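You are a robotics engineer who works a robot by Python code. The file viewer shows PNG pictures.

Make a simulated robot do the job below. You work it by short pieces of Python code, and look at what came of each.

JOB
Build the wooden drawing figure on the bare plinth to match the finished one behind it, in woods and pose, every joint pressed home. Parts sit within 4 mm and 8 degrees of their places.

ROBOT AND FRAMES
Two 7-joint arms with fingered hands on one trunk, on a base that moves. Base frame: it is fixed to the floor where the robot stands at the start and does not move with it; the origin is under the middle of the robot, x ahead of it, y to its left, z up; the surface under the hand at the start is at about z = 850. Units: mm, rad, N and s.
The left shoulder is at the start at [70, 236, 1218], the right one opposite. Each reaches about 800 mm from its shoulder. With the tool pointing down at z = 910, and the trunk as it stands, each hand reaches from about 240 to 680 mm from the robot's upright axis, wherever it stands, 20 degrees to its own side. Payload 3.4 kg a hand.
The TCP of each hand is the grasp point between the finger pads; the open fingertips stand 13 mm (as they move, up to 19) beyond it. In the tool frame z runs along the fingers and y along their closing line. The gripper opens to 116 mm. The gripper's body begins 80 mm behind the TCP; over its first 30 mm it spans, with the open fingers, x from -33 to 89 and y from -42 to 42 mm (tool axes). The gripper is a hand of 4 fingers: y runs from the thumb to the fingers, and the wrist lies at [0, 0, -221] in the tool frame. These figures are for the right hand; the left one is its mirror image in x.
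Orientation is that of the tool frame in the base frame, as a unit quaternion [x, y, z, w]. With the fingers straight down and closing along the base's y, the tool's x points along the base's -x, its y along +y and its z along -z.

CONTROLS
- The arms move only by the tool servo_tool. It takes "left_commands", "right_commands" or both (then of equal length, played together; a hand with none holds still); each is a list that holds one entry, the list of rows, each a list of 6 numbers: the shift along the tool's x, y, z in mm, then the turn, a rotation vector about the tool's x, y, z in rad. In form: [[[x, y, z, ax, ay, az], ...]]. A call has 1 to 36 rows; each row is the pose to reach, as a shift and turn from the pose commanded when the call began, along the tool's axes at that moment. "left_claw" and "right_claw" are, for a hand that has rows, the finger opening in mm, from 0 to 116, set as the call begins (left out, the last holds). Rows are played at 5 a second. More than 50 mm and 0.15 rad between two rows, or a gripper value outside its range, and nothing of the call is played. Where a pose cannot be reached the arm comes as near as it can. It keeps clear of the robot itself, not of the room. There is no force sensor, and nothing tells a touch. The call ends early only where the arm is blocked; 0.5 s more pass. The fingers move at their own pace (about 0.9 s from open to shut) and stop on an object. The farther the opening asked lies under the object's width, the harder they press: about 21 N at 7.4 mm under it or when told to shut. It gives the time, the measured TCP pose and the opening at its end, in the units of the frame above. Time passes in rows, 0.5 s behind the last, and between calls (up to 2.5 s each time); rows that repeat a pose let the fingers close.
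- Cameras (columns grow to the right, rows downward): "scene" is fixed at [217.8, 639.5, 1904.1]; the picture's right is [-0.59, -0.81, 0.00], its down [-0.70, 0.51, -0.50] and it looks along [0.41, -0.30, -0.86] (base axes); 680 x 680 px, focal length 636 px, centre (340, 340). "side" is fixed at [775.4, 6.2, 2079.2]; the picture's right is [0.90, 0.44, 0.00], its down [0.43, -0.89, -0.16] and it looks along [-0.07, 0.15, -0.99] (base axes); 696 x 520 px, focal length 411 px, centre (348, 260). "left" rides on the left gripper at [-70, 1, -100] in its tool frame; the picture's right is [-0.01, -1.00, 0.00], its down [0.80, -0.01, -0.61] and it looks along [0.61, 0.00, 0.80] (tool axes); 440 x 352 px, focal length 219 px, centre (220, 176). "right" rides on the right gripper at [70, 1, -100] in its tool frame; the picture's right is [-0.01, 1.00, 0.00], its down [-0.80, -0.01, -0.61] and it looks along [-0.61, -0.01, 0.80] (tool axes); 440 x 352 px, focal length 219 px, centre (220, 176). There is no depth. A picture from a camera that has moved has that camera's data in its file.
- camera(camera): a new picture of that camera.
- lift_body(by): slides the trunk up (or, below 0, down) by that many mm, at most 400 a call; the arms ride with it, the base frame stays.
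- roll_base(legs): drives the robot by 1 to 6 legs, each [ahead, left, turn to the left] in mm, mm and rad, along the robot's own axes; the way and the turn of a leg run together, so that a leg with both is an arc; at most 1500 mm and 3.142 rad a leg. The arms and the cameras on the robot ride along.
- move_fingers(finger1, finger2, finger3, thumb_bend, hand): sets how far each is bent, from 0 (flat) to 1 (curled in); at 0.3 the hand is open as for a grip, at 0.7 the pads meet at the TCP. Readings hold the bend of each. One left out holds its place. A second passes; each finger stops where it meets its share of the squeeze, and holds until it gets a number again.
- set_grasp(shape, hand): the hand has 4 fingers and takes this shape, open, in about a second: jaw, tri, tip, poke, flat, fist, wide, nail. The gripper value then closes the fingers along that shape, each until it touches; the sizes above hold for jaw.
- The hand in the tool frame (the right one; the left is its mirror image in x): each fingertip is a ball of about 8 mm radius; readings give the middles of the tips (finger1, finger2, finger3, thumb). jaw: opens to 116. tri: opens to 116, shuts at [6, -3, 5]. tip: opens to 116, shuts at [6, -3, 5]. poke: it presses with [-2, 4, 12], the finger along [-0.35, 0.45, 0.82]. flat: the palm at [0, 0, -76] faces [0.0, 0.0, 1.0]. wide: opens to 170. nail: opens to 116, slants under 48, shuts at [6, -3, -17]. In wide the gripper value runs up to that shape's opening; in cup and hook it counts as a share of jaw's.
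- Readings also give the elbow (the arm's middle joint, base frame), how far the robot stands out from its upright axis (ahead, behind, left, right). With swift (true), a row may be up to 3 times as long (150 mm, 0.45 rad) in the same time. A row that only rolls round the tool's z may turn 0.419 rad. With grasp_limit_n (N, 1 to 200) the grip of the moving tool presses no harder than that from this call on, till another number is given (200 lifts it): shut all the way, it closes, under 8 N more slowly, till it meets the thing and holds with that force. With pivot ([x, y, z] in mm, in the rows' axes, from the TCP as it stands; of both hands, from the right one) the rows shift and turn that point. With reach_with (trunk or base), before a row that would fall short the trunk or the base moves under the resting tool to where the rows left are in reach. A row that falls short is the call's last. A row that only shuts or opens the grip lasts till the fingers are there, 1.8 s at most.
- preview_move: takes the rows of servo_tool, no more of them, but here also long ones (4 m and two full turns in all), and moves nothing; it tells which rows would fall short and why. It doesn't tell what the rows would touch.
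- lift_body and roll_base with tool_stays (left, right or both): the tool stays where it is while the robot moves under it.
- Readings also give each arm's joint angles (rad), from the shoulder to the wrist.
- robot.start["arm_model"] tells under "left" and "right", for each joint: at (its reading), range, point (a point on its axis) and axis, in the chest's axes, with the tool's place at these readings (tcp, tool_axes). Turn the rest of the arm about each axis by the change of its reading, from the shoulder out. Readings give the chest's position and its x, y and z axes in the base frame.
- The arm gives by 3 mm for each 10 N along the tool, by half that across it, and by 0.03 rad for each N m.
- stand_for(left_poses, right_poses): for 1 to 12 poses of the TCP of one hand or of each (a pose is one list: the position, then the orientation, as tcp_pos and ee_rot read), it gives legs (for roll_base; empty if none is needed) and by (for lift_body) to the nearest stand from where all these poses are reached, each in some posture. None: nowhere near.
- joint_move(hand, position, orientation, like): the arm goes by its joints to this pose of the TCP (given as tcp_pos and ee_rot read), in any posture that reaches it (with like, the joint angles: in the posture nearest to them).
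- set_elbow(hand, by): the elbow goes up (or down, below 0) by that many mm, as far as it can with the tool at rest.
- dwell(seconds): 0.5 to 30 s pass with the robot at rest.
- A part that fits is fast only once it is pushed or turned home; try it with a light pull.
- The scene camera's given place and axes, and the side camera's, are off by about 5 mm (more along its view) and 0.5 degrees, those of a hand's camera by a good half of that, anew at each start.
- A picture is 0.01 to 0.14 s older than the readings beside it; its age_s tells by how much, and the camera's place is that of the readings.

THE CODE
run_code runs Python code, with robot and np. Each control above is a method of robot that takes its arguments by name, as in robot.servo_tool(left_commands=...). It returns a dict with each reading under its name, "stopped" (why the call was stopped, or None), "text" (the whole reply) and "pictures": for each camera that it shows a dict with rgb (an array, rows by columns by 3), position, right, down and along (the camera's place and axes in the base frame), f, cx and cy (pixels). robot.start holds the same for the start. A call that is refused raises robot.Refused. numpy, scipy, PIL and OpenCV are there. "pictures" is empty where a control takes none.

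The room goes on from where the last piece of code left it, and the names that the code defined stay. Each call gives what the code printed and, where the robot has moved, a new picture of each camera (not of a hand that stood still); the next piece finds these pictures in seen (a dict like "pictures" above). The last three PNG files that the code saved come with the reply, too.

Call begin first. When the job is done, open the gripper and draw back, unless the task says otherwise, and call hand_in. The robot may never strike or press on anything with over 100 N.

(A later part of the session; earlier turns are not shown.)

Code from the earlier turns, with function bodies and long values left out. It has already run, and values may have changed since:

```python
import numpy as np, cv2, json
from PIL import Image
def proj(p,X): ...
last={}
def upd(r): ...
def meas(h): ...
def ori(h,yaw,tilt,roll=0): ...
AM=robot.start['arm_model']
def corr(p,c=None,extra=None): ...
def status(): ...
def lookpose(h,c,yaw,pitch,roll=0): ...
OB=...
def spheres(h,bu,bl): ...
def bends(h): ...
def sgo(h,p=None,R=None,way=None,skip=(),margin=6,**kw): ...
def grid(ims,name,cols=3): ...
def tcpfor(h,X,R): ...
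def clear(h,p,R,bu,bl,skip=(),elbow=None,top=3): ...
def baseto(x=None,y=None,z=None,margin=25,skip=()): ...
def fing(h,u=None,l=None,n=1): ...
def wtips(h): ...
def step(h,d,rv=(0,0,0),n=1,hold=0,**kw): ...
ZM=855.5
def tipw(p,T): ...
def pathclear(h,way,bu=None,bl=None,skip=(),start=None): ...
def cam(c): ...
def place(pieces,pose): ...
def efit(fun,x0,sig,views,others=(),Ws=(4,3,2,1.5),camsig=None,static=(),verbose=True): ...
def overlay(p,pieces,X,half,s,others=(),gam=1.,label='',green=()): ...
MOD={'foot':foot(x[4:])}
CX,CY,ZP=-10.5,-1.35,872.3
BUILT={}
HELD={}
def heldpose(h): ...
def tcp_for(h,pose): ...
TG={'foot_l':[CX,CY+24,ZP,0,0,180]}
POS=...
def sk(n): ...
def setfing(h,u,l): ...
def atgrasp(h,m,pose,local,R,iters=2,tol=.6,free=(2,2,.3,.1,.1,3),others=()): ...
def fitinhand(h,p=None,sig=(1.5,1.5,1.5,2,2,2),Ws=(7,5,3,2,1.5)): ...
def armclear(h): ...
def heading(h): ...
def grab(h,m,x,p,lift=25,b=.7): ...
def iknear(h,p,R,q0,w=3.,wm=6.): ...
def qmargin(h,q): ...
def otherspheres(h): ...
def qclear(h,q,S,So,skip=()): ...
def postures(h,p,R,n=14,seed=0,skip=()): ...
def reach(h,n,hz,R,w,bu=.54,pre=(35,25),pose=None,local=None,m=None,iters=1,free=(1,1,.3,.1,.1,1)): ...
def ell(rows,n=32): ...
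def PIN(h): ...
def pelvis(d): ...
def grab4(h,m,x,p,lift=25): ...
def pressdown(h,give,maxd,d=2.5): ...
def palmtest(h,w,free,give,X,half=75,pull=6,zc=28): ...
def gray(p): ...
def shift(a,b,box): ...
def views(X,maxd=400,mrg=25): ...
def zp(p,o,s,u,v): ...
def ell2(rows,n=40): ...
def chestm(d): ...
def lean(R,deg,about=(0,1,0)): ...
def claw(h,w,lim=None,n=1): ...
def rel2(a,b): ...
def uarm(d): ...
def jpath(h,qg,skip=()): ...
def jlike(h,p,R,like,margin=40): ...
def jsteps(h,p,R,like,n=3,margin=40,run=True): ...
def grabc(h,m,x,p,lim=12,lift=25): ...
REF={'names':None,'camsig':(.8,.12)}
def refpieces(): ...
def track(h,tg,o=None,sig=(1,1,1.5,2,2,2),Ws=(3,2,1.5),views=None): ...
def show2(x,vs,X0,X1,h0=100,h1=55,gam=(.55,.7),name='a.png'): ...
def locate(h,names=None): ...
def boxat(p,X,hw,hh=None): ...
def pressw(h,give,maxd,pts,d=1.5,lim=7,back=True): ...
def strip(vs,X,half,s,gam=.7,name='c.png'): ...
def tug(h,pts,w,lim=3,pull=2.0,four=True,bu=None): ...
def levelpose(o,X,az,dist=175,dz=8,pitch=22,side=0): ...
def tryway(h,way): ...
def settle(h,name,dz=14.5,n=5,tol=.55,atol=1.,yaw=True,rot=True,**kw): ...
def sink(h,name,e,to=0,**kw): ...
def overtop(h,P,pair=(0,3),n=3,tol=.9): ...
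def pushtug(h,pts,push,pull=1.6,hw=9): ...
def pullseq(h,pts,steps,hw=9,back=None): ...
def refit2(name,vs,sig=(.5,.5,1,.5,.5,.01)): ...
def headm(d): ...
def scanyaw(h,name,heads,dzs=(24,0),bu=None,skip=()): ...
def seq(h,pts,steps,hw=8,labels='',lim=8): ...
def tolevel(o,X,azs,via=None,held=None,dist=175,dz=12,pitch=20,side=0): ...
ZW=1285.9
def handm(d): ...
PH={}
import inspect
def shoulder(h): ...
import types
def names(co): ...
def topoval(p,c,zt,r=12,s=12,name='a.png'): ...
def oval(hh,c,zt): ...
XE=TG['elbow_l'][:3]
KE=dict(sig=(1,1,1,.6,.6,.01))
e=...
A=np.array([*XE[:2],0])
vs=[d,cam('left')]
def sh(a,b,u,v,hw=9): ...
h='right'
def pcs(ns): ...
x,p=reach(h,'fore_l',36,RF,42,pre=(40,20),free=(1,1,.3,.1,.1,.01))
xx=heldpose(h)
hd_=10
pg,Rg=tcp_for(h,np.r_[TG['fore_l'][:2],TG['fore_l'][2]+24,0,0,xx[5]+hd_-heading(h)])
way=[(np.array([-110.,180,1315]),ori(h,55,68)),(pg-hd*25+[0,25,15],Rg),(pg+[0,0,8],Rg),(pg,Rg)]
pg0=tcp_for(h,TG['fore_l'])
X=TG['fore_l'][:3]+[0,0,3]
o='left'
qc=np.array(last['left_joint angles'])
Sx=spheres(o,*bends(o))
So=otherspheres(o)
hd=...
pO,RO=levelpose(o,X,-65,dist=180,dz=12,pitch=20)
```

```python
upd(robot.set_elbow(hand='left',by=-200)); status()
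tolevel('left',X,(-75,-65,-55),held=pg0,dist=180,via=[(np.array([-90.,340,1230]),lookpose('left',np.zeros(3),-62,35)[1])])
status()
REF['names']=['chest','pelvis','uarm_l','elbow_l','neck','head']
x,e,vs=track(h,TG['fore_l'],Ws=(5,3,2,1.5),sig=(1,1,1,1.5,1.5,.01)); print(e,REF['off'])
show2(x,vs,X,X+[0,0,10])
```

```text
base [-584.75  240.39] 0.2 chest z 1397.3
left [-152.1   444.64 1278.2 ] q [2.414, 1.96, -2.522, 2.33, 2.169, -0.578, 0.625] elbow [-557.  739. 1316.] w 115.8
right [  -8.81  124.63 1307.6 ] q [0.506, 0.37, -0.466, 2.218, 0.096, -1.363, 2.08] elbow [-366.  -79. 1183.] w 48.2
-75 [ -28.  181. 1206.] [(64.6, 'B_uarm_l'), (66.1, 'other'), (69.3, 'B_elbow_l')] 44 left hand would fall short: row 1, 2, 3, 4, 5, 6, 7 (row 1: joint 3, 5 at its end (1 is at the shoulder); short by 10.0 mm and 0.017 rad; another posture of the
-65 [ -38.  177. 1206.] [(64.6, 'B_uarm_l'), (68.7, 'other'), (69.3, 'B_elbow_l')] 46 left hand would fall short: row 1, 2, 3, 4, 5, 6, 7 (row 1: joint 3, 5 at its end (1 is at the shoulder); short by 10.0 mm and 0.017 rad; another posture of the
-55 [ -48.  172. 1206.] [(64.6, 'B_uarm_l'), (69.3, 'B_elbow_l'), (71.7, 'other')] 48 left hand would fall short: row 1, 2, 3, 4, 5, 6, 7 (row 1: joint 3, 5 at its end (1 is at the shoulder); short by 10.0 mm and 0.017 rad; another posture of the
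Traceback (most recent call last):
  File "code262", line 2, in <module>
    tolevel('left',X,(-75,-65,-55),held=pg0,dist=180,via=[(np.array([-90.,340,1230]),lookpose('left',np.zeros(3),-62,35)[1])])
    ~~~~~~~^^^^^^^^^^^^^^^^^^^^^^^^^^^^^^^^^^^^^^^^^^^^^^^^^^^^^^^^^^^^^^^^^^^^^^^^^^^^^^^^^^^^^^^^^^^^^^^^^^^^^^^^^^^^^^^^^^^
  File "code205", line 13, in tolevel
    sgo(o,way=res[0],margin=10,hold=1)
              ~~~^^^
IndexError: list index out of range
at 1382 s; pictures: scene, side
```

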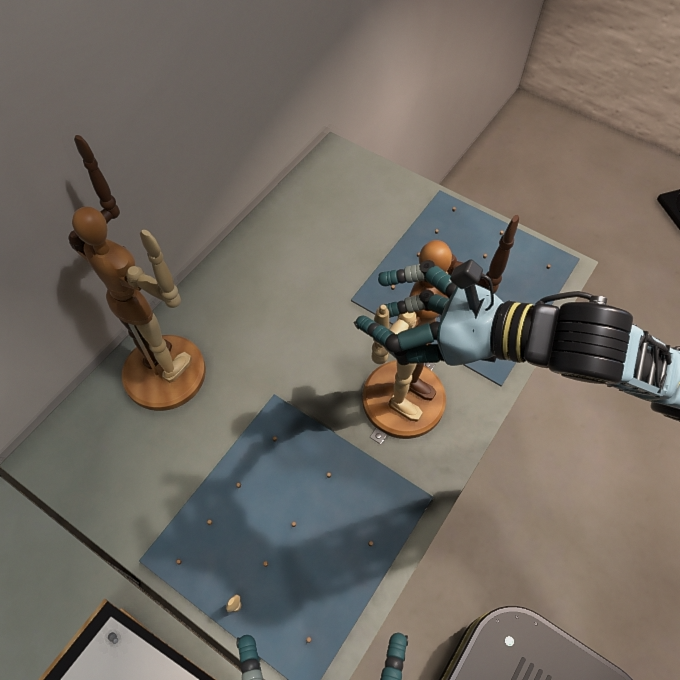

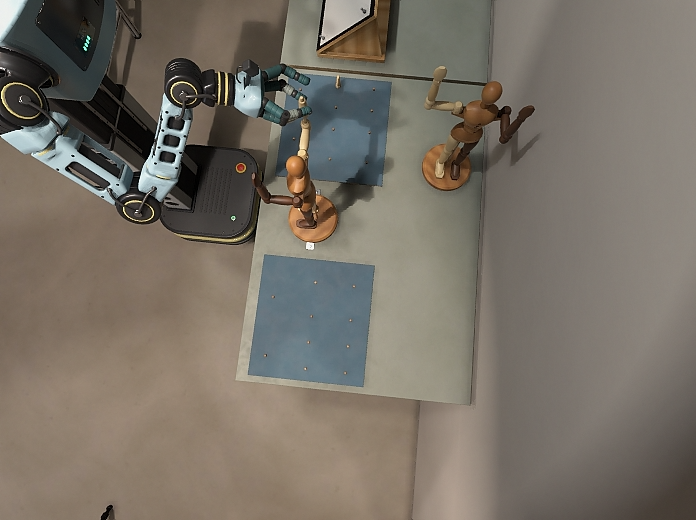

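```python
qc=np.array(last['left_joint angles']); p0,R0=meas(o); C=[]
for pm,Rm in((p0,R0),(p0+[30,-30,-30],lookpose(o,np.zeros(3),-60,40)[1])):
    for like in([-0.6,1.1,0.6,2.3,2.1,-.6,.6],[-0.2,.6,0.2,2.1,2.1,-1,.2],[0.2,1.5,-.5,2.2,2.6,-.4,.2]):
        q=iknear(o,pm,Rm,np.array(like))
        if q is None: continue
        L=[qclear(o,qc+(q-qc)*t,Sx,So) for t in np.linspace(0,1,21)]; P=np.array([l[1] for l in L])
        print(pm.round(),q.round(2),round(qmargin(o,q),2),round(min(l[0] for l in L)),P.min(0).round(),P.max(0).round()); C.append((pm,Rm,q))
```

```text
[-152.  445. 1278.] [-0.44  0.96  0.45  2.31  1.92 -0.8   0.78] 0.45 152 [-183.  332. 1256.] [-152.  457. 1295.]
[-152.  445. 1278.] [-0.29  0.74  0.41  2.31  1.75 -1.01  0.86] 0.45 127 [-196.  306. 1256.] [-152.  452. 1310.]
[-152.  445. 1278.] [ 1.71  1.78 -1.93  2.31  2.65 -0.42  0.24] 0.21 229 [-156.  443. 1278.] [-152.  453. 1279.]
[-122.  415. 1248.] [-0.18  0.7   0.14  2.09  1.99 -0.87  0.44] 0.67 111 [-169.  299. 1246.] [-122.  456. 1285.]
[-122.  415. 1248.] [-0.16  0.58  0.18  2.09  1.88 -0.97  0.49] 0.67 96 [-176.  283. 1248.] [-122.  454. 1297.]
[-122.  415. 1248.] [-0.21  0.88  0.07  2.09  2.18 -0.72  0.33] 0.67 140 [-160.  324. 1245.] [-122.  459. 1279.]
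at 1382 s; pictures: none, as the robot has not moved
```

```python
pm,Rm,q=C[-1]
jlike(o,pm,Rm,q,margin=100)
tolevel('left',X,(-75,-65,-55),held=pg0,dist=180)
status()
REF['names']=['chest','pelvis','uarm_l','elbow_l','neck','head']
x,e,vs=track(h,TG['fore_l'],Ws=(5,3,2,1.5),sig=(1,1,1,1.5,1.5,.01)); print(e,REF['off'])
show2(x,vs,X,X+[0,0,10])
```

```text
goal [-0.18  0.7   0.14  2.09  1.99 -0.87  0.44] clear 110.5 box [-169.  299. 1246.] [-122.  456. 1285.]
-> [-0.215, 0.892, 0.065, 2.103, 2.199, -0.709, 0.321] [-122.29  413.67 1249.2 ]
-75 [ -28.  181. 1206.] [(64.6, 'B_uarm_l'), (66.1, 'other'), (69.3, 'B_elbow_l')] 44 ok
base [-584.75  240.39] 0.2 chest z 1396.6
left [ -26.29  182.71 1203.2 ] q [0.454, 0.073, -0.422, 1.19, 2.169, -0.976, -0.195] elbow [-374.  488. 1164.] w 115.8
right [  -9.51  123.29 1308.3 ] q [0.508, 0.375, -0.469, 2.224, 0.098, -1.365, 2.086] elbow [-366.  -80. 1182.] w 48.2
Traceback (most recent call last):
  File "code264", line 6, in <module>
    x,e,vs=track(h,TG['fore_l'],Ws=(5,3,2,1.5),sig=(1,1,1,1.5,1.5,.01)); print(e,REF['off'])
           ~~~~~^^^^^^^^^^^^^^^^^^^^^^^^^^^^^^^^^^^^^^^^^^^^^^^^^^^^^^^
  File "code150", line 15, in track
    P=tipw(vs[0],[[0,0,0]])[0]-vs[0]['tcp'][0]; x0=x0+np.r_[P,0,0,0]
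      ~~~~^^^^^^^^^^^^^^^^^
  File "code31", line 10, in tipw
    q0=corr(p);q1=C(p); M0=np.stack([q0['right'],q0['down'],q0['along']],1);M1=np.stack([q1['right'],q1['down'],q1['along']],1)
                  ~^^^
TypeError: 'list' object is not callable
at 1389 s; pictures: scene, left, side
```

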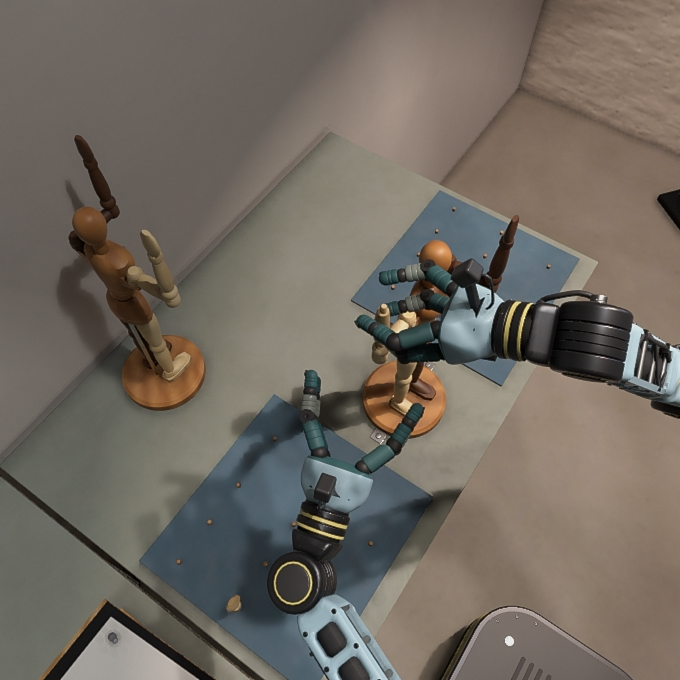

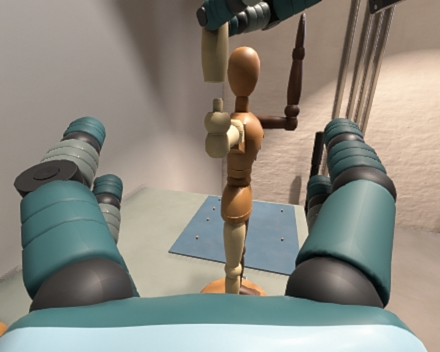

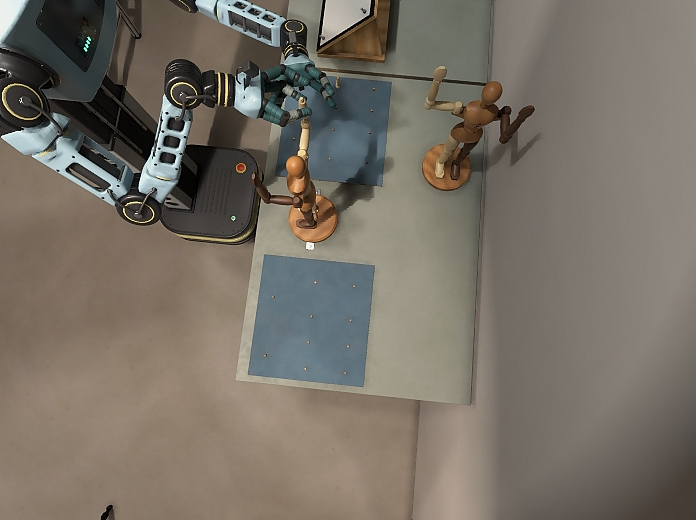

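```python
import linecache,re,dis
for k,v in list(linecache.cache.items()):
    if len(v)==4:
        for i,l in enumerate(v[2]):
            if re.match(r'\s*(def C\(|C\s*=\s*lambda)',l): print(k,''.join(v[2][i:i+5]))
def gnames(co):
    s={i.argval for i in dis.get_instructions(co) if i.opname=='LOAD_GLOBAL'}
    for c_ in co.co_consts:
        if isinstance(c_,types.CodeType): s|=gnames(c_)
    return s
GU={}
for k,v in list(globals().items()):
    if isinstance(v,types.FunctionType) and v.__globals__ is globals():
        for n_ in gnames(v.__code__): GU.setdefault(n_,[]).append(k)
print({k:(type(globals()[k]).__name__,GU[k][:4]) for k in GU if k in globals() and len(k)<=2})
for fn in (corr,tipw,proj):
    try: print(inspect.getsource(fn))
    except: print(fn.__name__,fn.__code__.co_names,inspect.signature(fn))
```

```text
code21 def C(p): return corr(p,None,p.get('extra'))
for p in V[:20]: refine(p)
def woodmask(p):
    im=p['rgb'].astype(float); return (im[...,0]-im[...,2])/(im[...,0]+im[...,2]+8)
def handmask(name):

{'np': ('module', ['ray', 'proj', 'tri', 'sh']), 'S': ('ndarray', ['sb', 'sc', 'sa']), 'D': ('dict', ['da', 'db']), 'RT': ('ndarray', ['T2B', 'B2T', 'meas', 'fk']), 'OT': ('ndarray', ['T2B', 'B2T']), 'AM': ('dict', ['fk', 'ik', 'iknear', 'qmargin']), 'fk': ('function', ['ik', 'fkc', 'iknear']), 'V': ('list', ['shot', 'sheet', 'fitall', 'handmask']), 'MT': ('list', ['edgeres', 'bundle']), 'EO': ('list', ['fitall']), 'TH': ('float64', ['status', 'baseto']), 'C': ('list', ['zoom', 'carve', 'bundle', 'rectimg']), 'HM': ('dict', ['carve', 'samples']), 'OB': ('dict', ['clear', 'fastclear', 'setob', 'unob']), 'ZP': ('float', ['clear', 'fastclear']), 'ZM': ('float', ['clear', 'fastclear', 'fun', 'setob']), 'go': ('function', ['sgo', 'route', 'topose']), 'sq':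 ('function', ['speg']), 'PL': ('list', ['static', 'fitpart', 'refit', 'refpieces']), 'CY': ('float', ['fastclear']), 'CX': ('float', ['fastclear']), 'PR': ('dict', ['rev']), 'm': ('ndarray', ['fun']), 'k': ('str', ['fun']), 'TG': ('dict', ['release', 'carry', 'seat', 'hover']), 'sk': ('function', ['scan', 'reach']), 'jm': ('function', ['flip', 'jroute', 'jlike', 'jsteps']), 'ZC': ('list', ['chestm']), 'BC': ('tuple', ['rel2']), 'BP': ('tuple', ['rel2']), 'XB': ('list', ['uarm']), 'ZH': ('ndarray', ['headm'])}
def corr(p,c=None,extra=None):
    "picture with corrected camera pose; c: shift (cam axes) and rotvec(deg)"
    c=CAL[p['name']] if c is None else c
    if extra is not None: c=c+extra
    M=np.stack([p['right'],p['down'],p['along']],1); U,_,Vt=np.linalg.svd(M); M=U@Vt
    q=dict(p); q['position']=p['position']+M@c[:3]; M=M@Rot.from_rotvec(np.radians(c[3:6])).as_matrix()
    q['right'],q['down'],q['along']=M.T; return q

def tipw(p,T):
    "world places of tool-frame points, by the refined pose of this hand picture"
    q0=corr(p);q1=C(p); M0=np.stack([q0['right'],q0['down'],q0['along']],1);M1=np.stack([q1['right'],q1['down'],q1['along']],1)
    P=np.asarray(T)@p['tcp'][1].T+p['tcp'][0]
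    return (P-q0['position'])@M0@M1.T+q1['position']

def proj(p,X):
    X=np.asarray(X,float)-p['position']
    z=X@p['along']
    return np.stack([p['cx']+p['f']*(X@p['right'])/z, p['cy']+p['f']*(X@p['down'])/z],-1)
at 1389 s; pictures: none, as the robot has not moved
```

```python
def C(p): return corr(p,None,p.get('extra'))
_BK={k:globals()[k] for k in GU if k in globals() and k not in('m','k','x')}
def restore():
    for k,v in _BK.items():
        if globals()[k] is not v and not (callable(v) and callable(globals()[k])): print('restoring',k); globals()[k]=v
x,e,vs=track(h,TG['fore_l'],Ws=(5,3,2,1.5),sig=(1,1,1,1.5,1.5,.01)); print(e,REF['off'])
show2(x,vs,X,X+[0,0,10])
```

```text
[ 1.8   3.45 22.63  0.43 -1.29 -0.01] [ 0.65  2.59 -1.12]
at 1389 s; pictures: a.png
```

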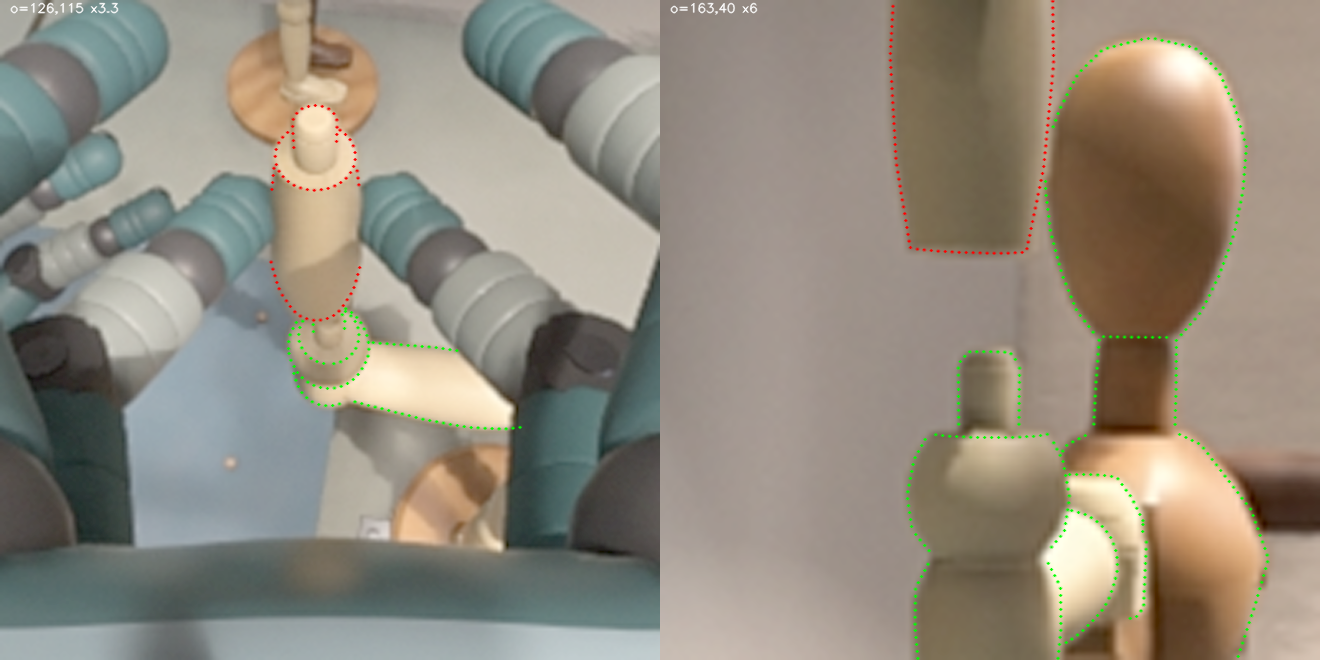

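```python
x,e,vs,ok=settle(h,'fore_l',dz=14,yaw=False,atol=1.0,**KE); print(ok)
if ok: x,e,vs=sink(h,'fore_l',e,to=-1,**KE)
show2(x,vs,X,X+[0,0,10])
```

```text
align [ 1.82  3.38 22.55  0.39 -1.24 -0.01] [ 0.65  2.57 -1.09]
align [-0.27  0.66 14.02  0.33  0.34  0.03] [ 0.54  0.83 -2.01]
align [-0.35  1.04 14.13  0.47  0.36  0.03] [ 0.56  0.97 -2.2 ]
align [ 0.28  0.17 13.41  0.39  0.32 -0.15] [ 0.66  0.88 -2.27]
True
cmd 11.4 [ 0.31 -0.06 11.83  0.37  0.46  0.03]
cmd 9.4 [ 0.24 -0.13 10.09  0.43  0.81  0.03]
cmd 7.4 [ 0.4  -0.1   7.9   0.64  0.28  0.03]
cmd 5.4 [-0.02 -0.3   6.01  0.53  1.39 -0.15]
cmd 3.4 [ 0.16 -0.25  3.96  0.72  0.66 -0.15]
cmd 1.4 [-2.32 -1.09  8.    0.64  1.23 -0.15]
LAG
at 1395 s; pictures: scene, right, side, a.png
```

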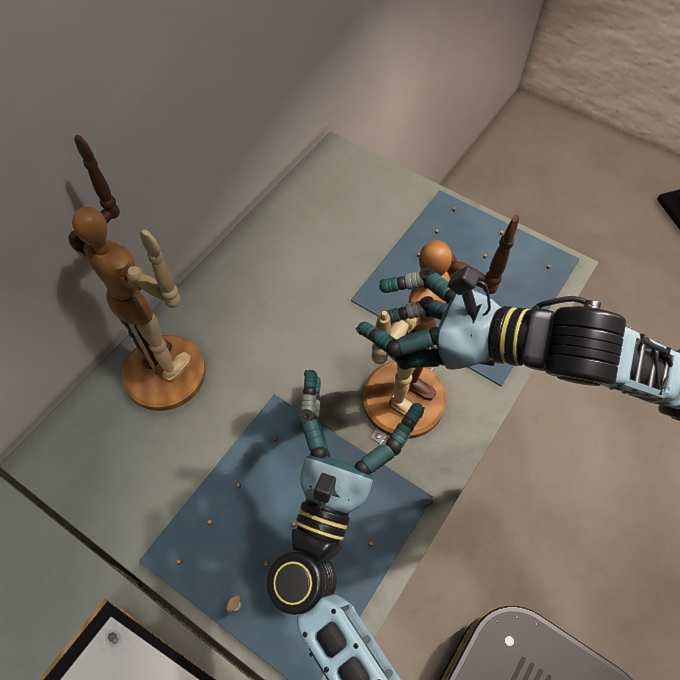

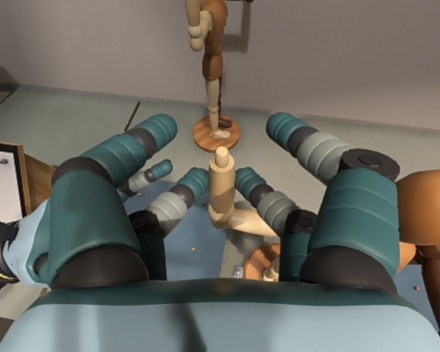

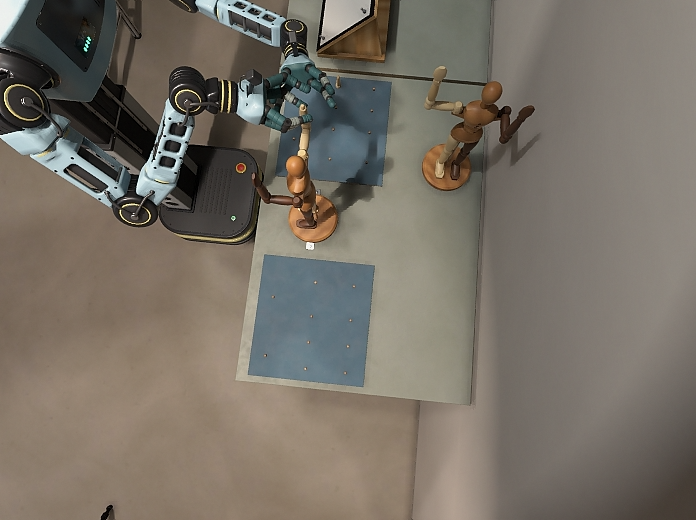

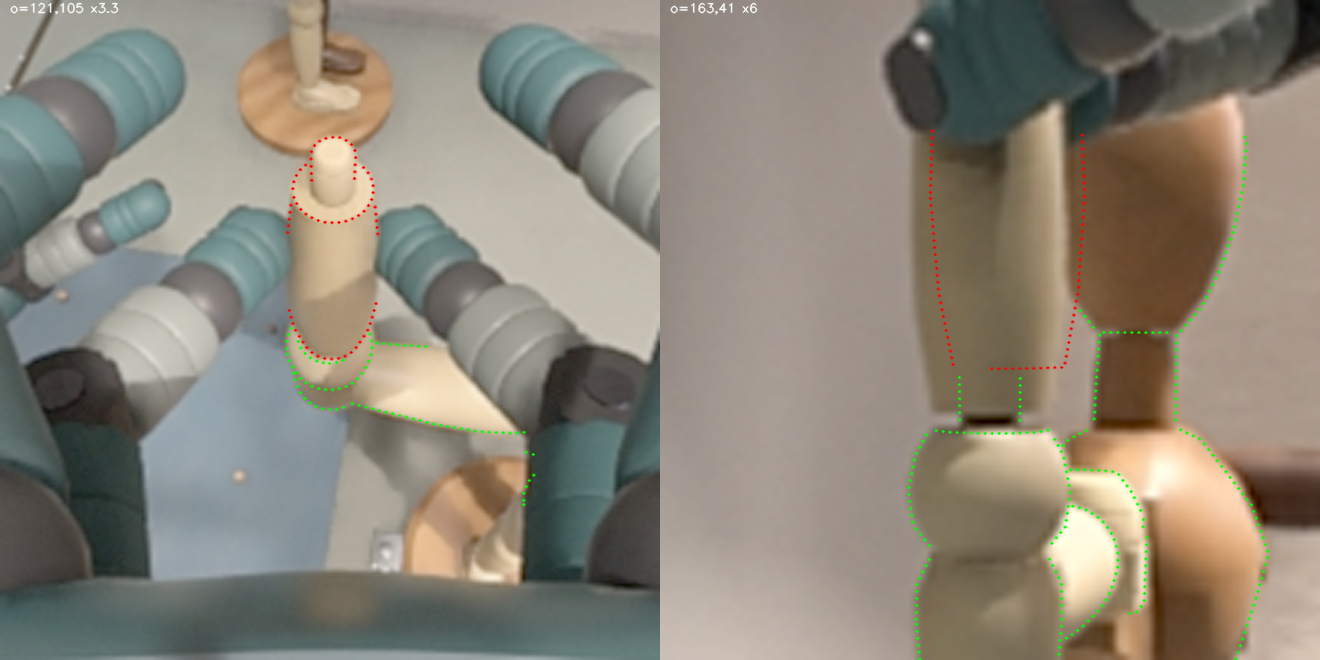

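```python
step(h,(0,0,-2.0),hold=1)
ZF=TG['fore_l'][2]; t=wtips(h)[1:3]
pts=[A+[5,0,ZF+14],A+[0,0,ZF-16],t[np.argmax(t[:,1])]+[4,0,0],np.array([CX,CY,1232.])]
out,c=seq(h,pts,[-1.5,-1.5,-1.5,2.3,1.7,1.2],hw=8,labels='forearm | elbow seam | fingertip | neck')
c0=proj(C(out[0]),[A+[0,0,ZF+12]])[0].astype(int)
W=[cv2.resize(q['rgb'][c0[1]-48:c0[1]+42,c0[0]-30:c0[0]+45],None,fx=5,fy=5,interpolation=cv2.INTER_CUBIC) for q in(out[0],out[3],out[-1])]
Image.fromarray((255*(np.hstack(W)/255)**.8).astype(np.uint8)).save('a.png')
```

```text
forearm | elbow seam | fingertip | neck
 -1.5 tcp   0.6 (-0.63 -1.37 0.99) (-0.54  0.44 0.96) (-0.90  0.84 0.99) (-0.28 -0.31 0.98)
 -3.0 tcp   0.4 (-0.64  0.46 0.99) (-1.17  0.69 0.96) (-0.33  2.00 0.98) (-0.43 -0.46 0.97)
 -4.5 tcp  -0.2 (-0.82  2.09 1.00) (-1.23  0.71 0.97) (-0.86  3.54 0.97) (-0.62  0.94 0.96)
 -2.2 tcp  -0.1 (-0.19  2.29 1.00) (-0.57  0.65 0.96) (-0.20  3.15 0.99) (-0.12 -0.13 0.99)
 -0.5 tcp   0.3 (-0.80  0.73 0.99) (-0.68  0.33 0.97) (-1.00  2.51 0.96) (-0.32 -0.53 0.97)
  0.7 tcp  -1.2 (-0.27  1.29 1.00) (-0.68 -0.22 0.98) (-0.64  0.97 0.97) (-0.06 -0.08 1.00)
at 1399 s; pictures: scene, side, a.png
```

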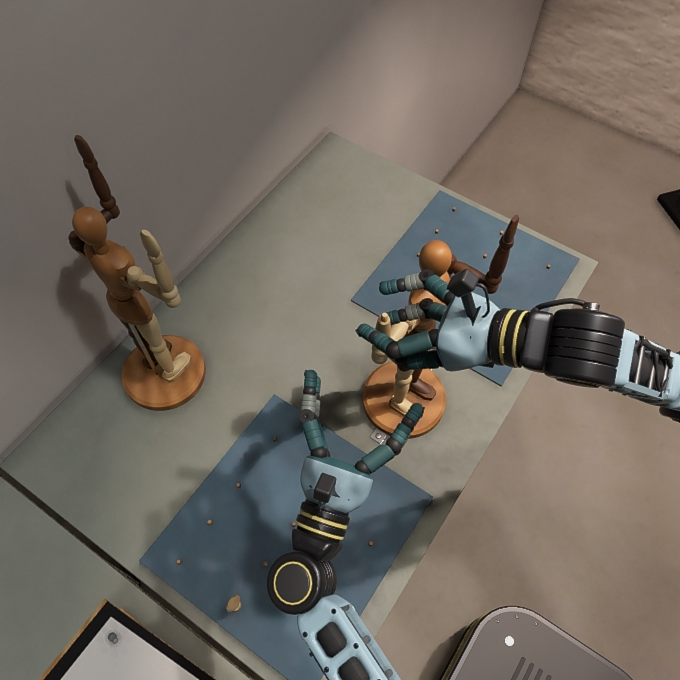

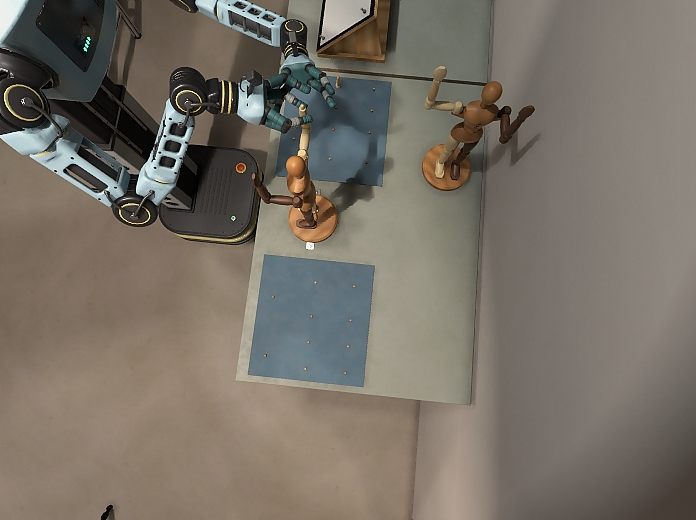

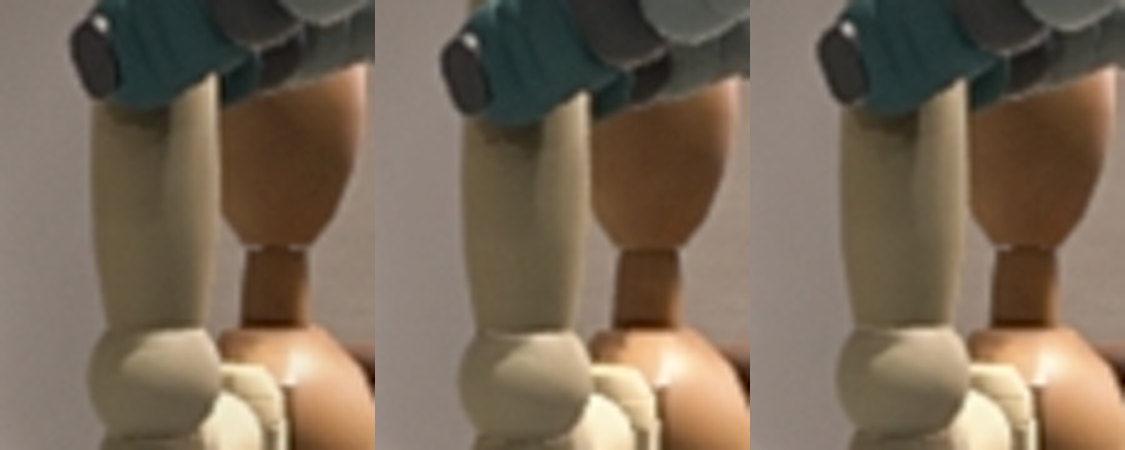

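```python
step(h,(0,0,-1.0),hold=1)
fing(h,l=.54)
HELD.pop(h,None); TG['fore_l'][5]=0; BUILT['fore_l']=('fore',np.r_[TG['fore_l'][:2],1227.6,0,0,0])
OB.pop('B_elbow_l_peg',None); AF=np.r_[XE[:2],0]
OB['B_fore_l']=(AF+[0,0,1233],AF+[0,0,1280],10); OB['B_fore_l_peg']=(AF+[0,0,1286],AF+[0,0,1293],4)
hd=meas(h)[1][:,2]*[1,1,0]
step(h,-hd*45+[0,0,15],n=3,hold=1)
st,rest=refpieces(); vs=[cam('left'),cam('right')]
for p in vs: p['extra']=np.zeros(6)
efit(lambda x:[],[0],[1],vs,others=rest,static=st,camsig=REF['camsig'],Ws=(6,4,2.5,1.5),verbose=False)
x=efit(lambda x:place(MOD['fore'],x),BUILT['fore_l'][1],(1,1,1,3,3,.01),vs,others=st,Ws=(4,2.5,1.5)); print(x-BUILT['fore_l'][1])
grid([overlay(vs[0],place(MOD['fore'],x),AF+[0,0,1255],70,5,green=[]),overlay(vs[1],place(MOD['fore'],x),AF+[0,0,1255],70,5,green=[])],'a.png')
print(PH['hl'],POS['hand_l'],OB['easel'],OB['easel2'])
```

```text
fit [ -10.63  120.7  1228.17    0.87   -0.29    0.  ] sd [0.12 0.16 0.11 0.2  0.16 0.01] n/med [(149, 0.33), (102, 0.32)]
[-0.03  0.65  0.57  0.87 -0.29  0.  ]
[ 17.84 445.03 855.77   0.02  -0.03  -1.26] [ 17.84 445.03] ((-70, 580, 870), (110, 580, 1080), 55) ((140, 580, 870), (110, 580, 1080), 55)
at 1402 s; pictures: scene, right, side, a.png
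```

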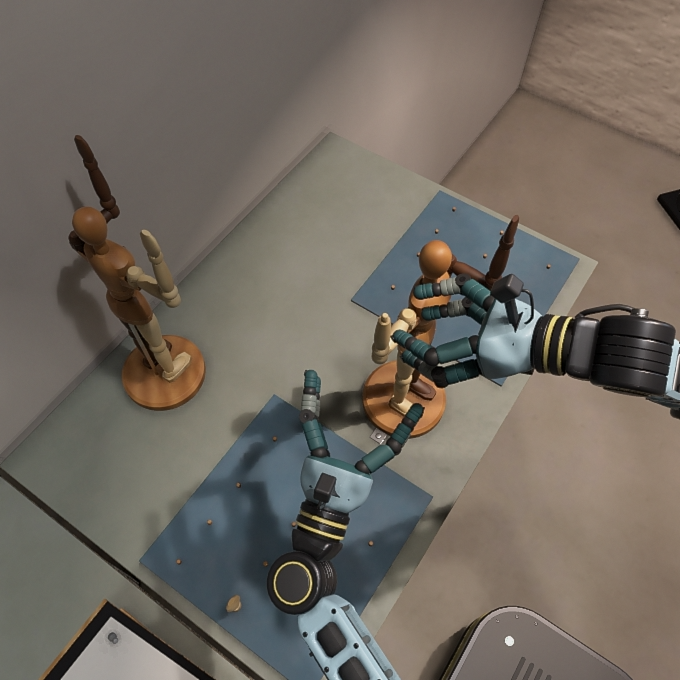

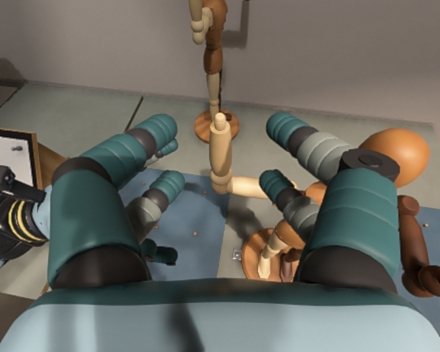

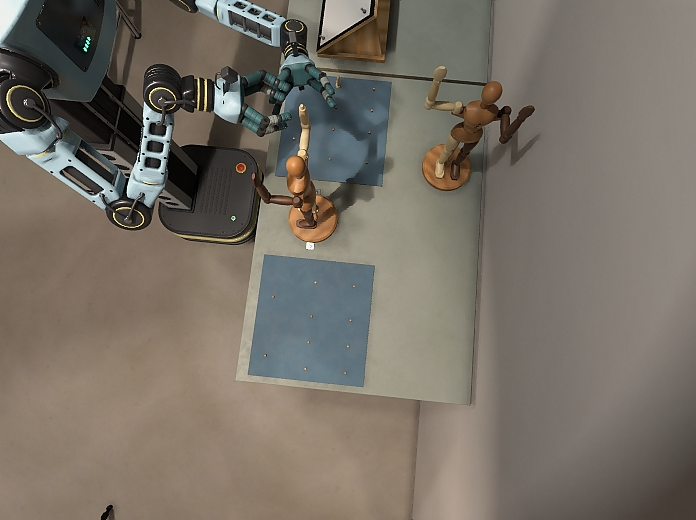

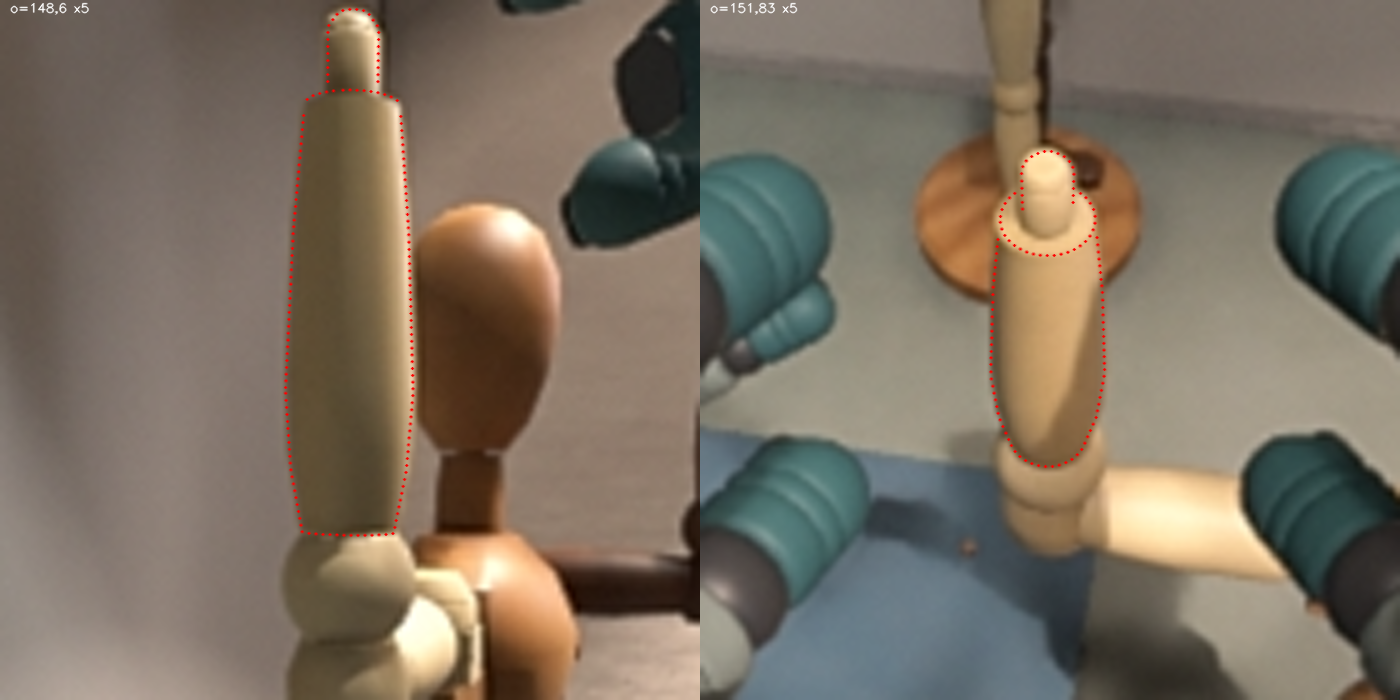

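```python
seam0=vs[0]
TG['hand_l']=np.array([XE[0],XE[1]+.2,ZW+.3,0,0,0])
wr=[(np.array([-100.,150,1310]),ori('right',30,68)),(np.array([-200.,190,1290]),lookpose('right',np.zeros(3),72,40)[1])]
r=tryway('right',wr); print(pathclear('right',wr),r)
pO,RO=meas('left'); hd=RO[:,2]*[1,1,0]
h='left'
for tl in(0,8,15):
    R=ori(h,-91,tl); pp_=tcpfor(h,np.r_[POS['hand_l'],ZM+32],R); p_=tcpfor(h,TG['hand_l'][:3]+[0,0,32],R)
    print(tl,clear(h,pp_,R,.54,.6,skip=sk('hand_l')),clear(h,p_,R,.54,.6))
RH=ori(h,-91,8)
wl=[(pO-hd*90,RO),(np.array([-40.,340,1200]),ori(h,-75,70))]
r2=tryway(h,wl); print(pathclear(h,wl),r2)
if r2=='ok': sgo(h,way=wl,margin=25)
if r=='ok': sgo('right',way=wr,margin=20)
setfing(h,.54,.58)
status()
```

```text
[(36.8, 'B_fore_l'), (37.1, 'B_fore_l_peg'), (47.7, 'other')] right hand would fall short: row 3, 4 (row 3: joint 4 at its end (1 is at the shoulder); short by 8.0 mm and 0.035 rad; another posture of the arm reaches the l
0 [(23.7, 'table'), (36.9, 'easel'), (66.5, 'easel2')] [(21.9, 'B_fore_l_peg'), (26.3, 'B_fore_l'), (70.1, 'B_head')]
8 [(16.4, 'easel'), (23.7, 'table'), (43.7, 'easel2')] [(21.9, 'B_fore_l_peg'), (26.3, 'B_fore_l'), (72.8, 'B_head')]
15 [(-1.2, 'easel'), (22.3, 'easel2'), (23.7, 'table')] [(21.9, 'B_fore_l_peg'), (26.3, 'B_fore_l'), (75.8, 'B_head')]
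[(53.9, 'other'), (69.7, 'B_uarm_l'), (74.5, 'B_elbow_l')] ok
base [-584.75  240.39] 0.2 chest z 1396.2
left [ -41.25  341.61 1200.8 ] q [0.583, 0.738, -0.559, 1.635, 1.888, -1.005, 0.515] elbow [-380.  654. 1233.] w 47.3
right [ -49.84  112.75 1299.7 ] q [0.393, 0.414, -0.429, 2.382, 0.098, -1.429, 2.086] elbow [-393.  -90. 1173.] w 48.2
at 1407 s; pictures: scene, left, side
```

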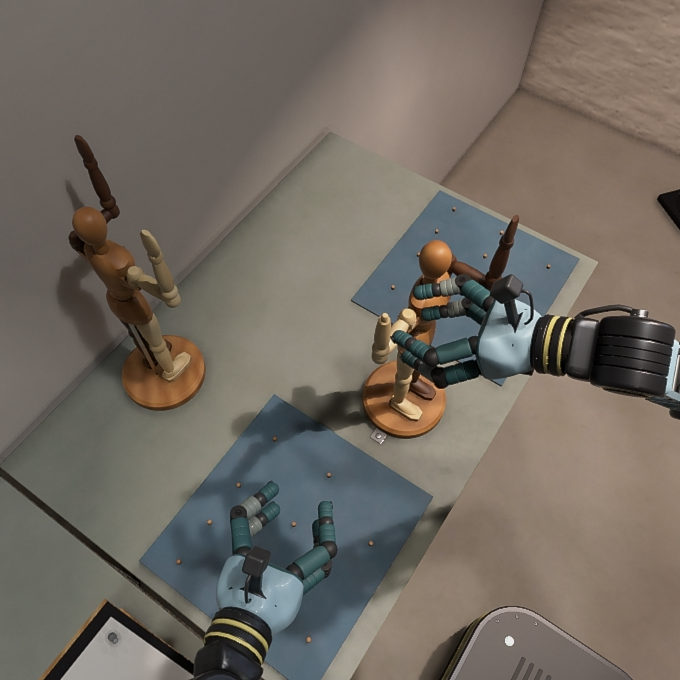

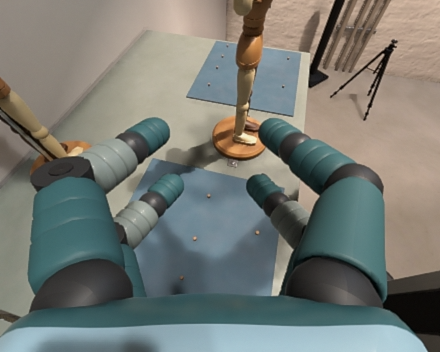

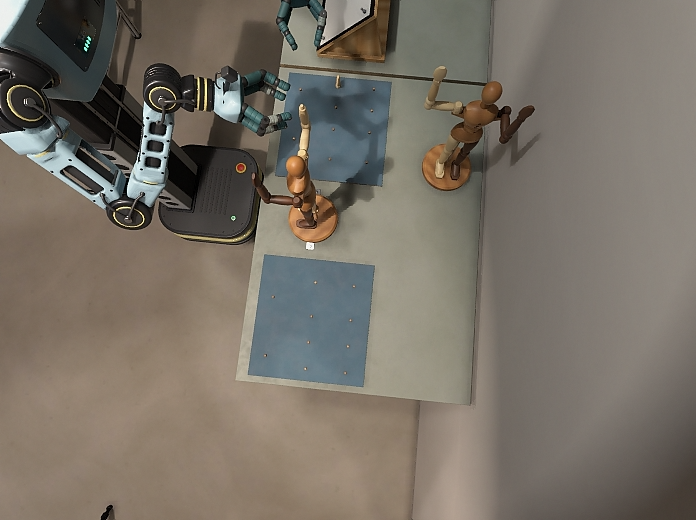

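```python
wr=[(np.array([-70.,170,1310]),ori('right',28,68)),(np.array([-125.,235,1315]),ori('right',55,70)),(np.array([-215.,255,1305]),ori('right',86,75))]
r=tryway('right',wr); print(pathclear('right',wr),r); assert r=='ok'
sgo('right',way=wr,margin=20)
RH=ori(h,-91,2)
wl=[(np.array([-30.,440,1190]),ori(h,-85,35)),(np.array([-25.,500,1190]),RH)]
r2=tryway(h,wl); print(pathclear(h,wl),r2); assert r2=='ok'
sgo(h,way=wl,margin=25)
baseto(-545,105,1245,margin=25)
status(); print(armclear('left'),armclear('right'))
XG=np.r_[POS['hand_l'],ZM+32]; pG=tcpfor(h,XG,RH)
print(tryway(h,[(pG+[0,-10,60],RH),(pG,RH)]))
```

```text
[(24.8, 'B_fore_l'), (27.2, 'B_fore_l_peg'), (55.7, 'B_elbow_l')] ok
[(98.8, 'easel'), (98.8, 'easel2'), (126.4, 'other')] ok
base [-542.92  110.88] -0.1 chest z 1247.8
left [  16.21  362.94 1039.1 ] q [1.257, 0.682, -1.021, 1.339, 1.271, -1.82, 0.529] elbow [-257.  502. 1193.] w 47.3
right [-175.04  120.22 1154.9 ] q [0.332, 0.562, -0.356, 2.321, 1.567, -1.124, 1.031] elbow [-370. -264. 1033.] w 48.2
[(130.6, 'hand_l'), (133.6, 'easel'), (135.4, 'easel2')] [(48.3, 'B_uarm_d'), (49.6, 'B_elbow_d'), (53.2, 'B_fore_d')]
ok
at 1418 s; pictures: scene, right, left, side
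```

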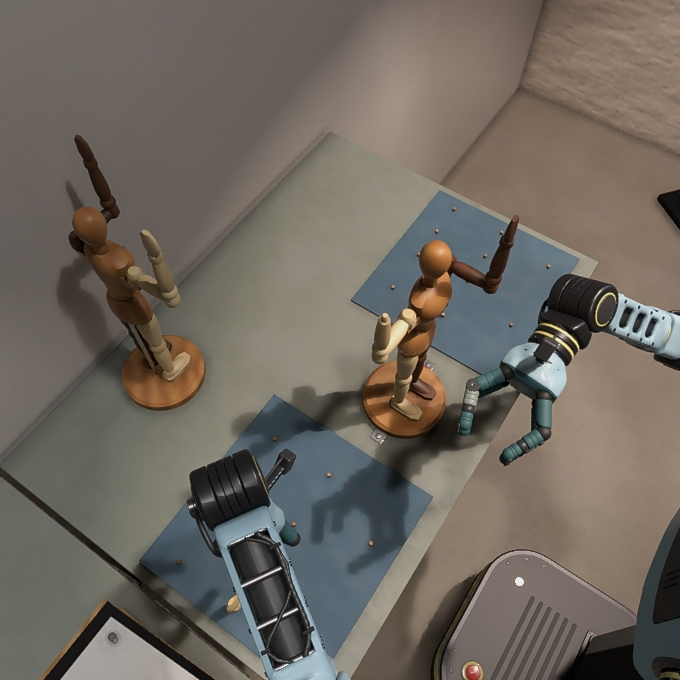

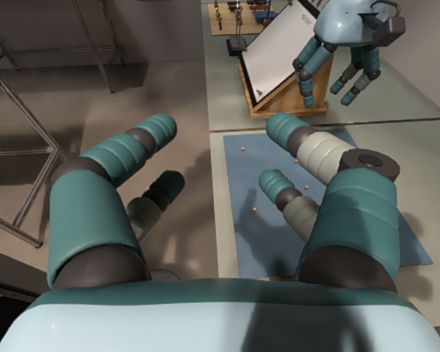

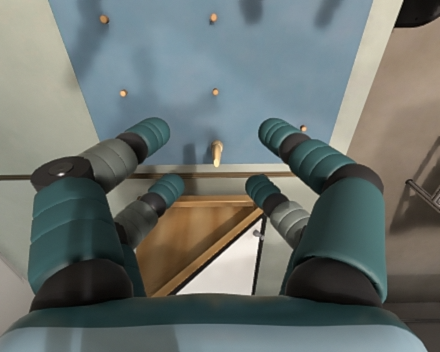

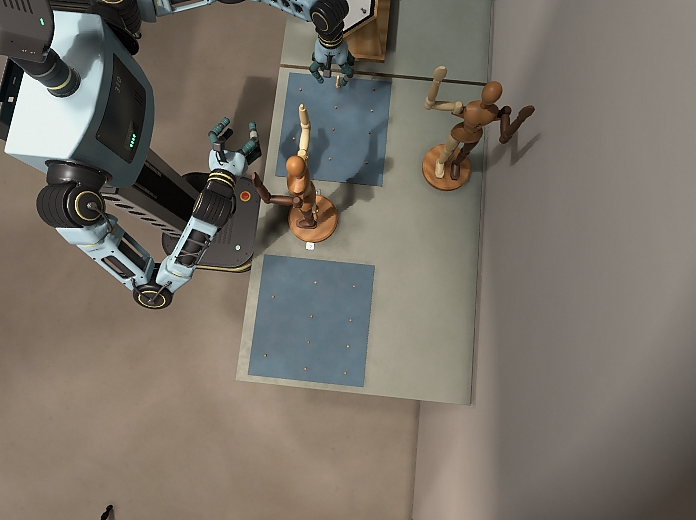

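```python
print(AM['left']['range'] if 'range' in AM['left'] else '')
for tl in(2,5,8):
    R=ori(h,-90,tl); p_=tcpfor(h,TG['hand_l'][:3]+[0,0,32+24],R)-[0,0,1428-1248]
    q=iknear(h,p_,R,np.array(last['left_joint angles'])); print(tl,None if q is None else q.round(2),round(np.linalg.norm(p_-221*R[:,2]-shoulder(h))))
```

```text
[[-1.15192, 2.96706], [-0.40143, 2.56563], [-2.56563, 2.56563], [0.03491, 2.51327], [-2.86234, 2.86234], [-2.00713, 2.00713], [-3.00197, 3.00197]]
2 [ 1.9   0.06 -1.63  0.97  1.89 -1.69  0.92] 537
5 [ 1.88  0.1  -1.59  1.01  1.88 -1.67  0.93] 532
8 [ 1.85  0.14 -1.54  1.05  1.86 -1.65  0.94] 527
at 1418 s; pictures: none, as the robot has not moved
```

```python
sgo(h,way=[(pG+[0,-8,70],RH)],margin=20)
x,p=reach(h,'hand_l',32,RH,30,pre=(5,36),pose=PH['hl'].copy(),m='hand')
print(x, wtips(h)[1:3]); status()
```

```text
fit [ 17.81 445.33 855.82   0.02  -0.06  -1.7 ] sd [0.12 0.2  0.29 0.1  0.1  0.91] n/med [(77, 0.4)]
n 15 extra [-0.3 -1.3  1.5  0.1 -0.1 -0.1] part [ 17.12 445.85 855.57   0.07   0.05  -2.38] to go [-0.73  1.92  1.34]
n 14 extra [-0.5  0.1  0.4 -0.  -0.1 -0.1] part [ 17.57 445.54 855.65   0.04   0.02  -2.38] to go [ 0.21 -1.57  0.19]
[(1.4, 'hand_l'), (23.8, 'table'), (30.9, 'easel')]
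[ 17.57 445.54 855.65   0.04   0.02  -2.38] [[ 39.25 446.27 887.51]
 [ -6.15 446.65 888.45]]
base [-542.92  110.88] -0.1 chest z 1247.8
left [ 16.34 427.92 893.  ] q [1.016, 0.73, -1.047, 1.161, 1.182, -1.511, 0.311] elbow [-280.  509. 1143.] w 47.3
right [-174.3   119.63 1154.5 ] q [0.33, 0.562, -0.356, 2.32, 1.567, -1.124, 1.03] elbow [-371. -263. 1033.] w 48.2
at 1423 s; pictures: scene, left, side, a.png
```

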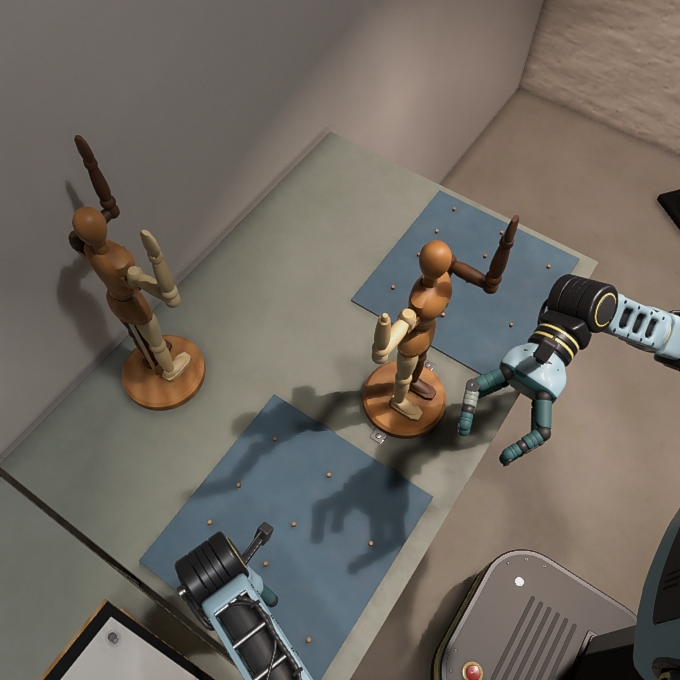

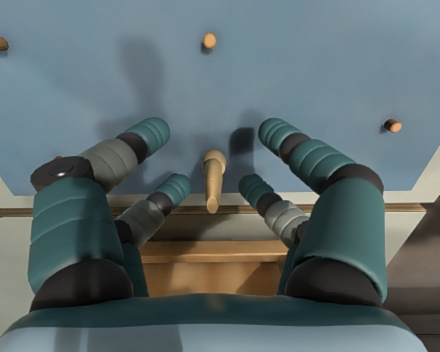

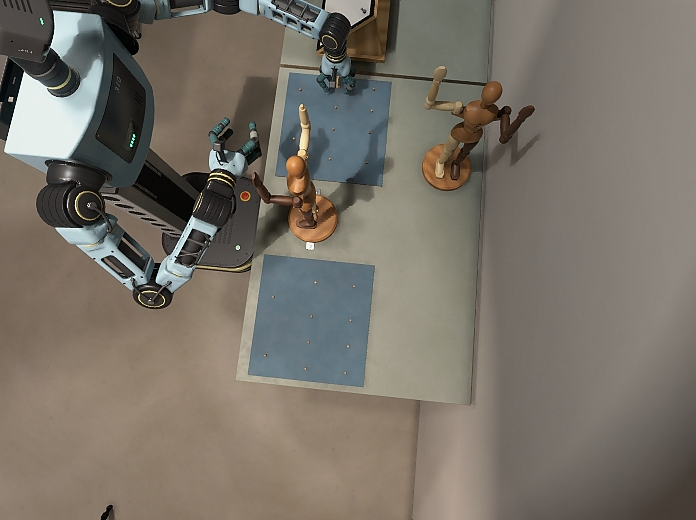

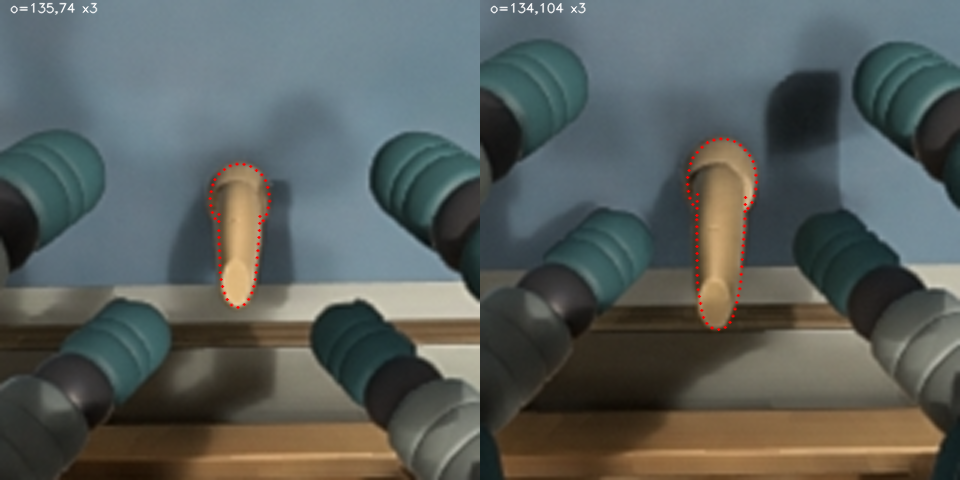

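```python
step(h,(0.2,-1.1,0),hold=1)
x,p=atgrasp(h,'hand',x,(0,0,32),RH,iters=1,free=(1,1,.3,.1,.1,1),tol=1.1)
r=grab(h,'hand',x,p,lift=25)
p=fitinhand(h)
xx=heldpose(h); print(xx, bends(h))
grid([overlay(p,place(MOD['hand'],xx),xx[:3]+[0,0,28],55,6,green=[])],'a.png')
```

```text
n 14 extra [-0.5  0.2  0.4 -0.  -0.1 -0.1] part [ 17.49 445.72 855.48   0.06   0.09  -2.99] to go [ 0.14 -1.08 -0.24]
closed [ 19.   10.9   5.9  18.6 -11.    5.9] [0.54, 0.68, 0.67, 0.54]
lifted [ 19.   10.9   5.9  18.6 -11.    5.9]
fit [ 18.31 444.08 880.26   1.14  -0.69  -3.61] sd [0.14 0.58 1.03 0.75 0.26 1.71] n/med [(68, 0.24)]
in-hand change [ 0.74 -0.56 -1.08  1.08 -0.77 -0.62]
[ 18.31 444.08 880.26   1.14  -0.69  -3.61] (0.54, 0.675)
at 1428 s; pictures: scene, left, side, a.png
```

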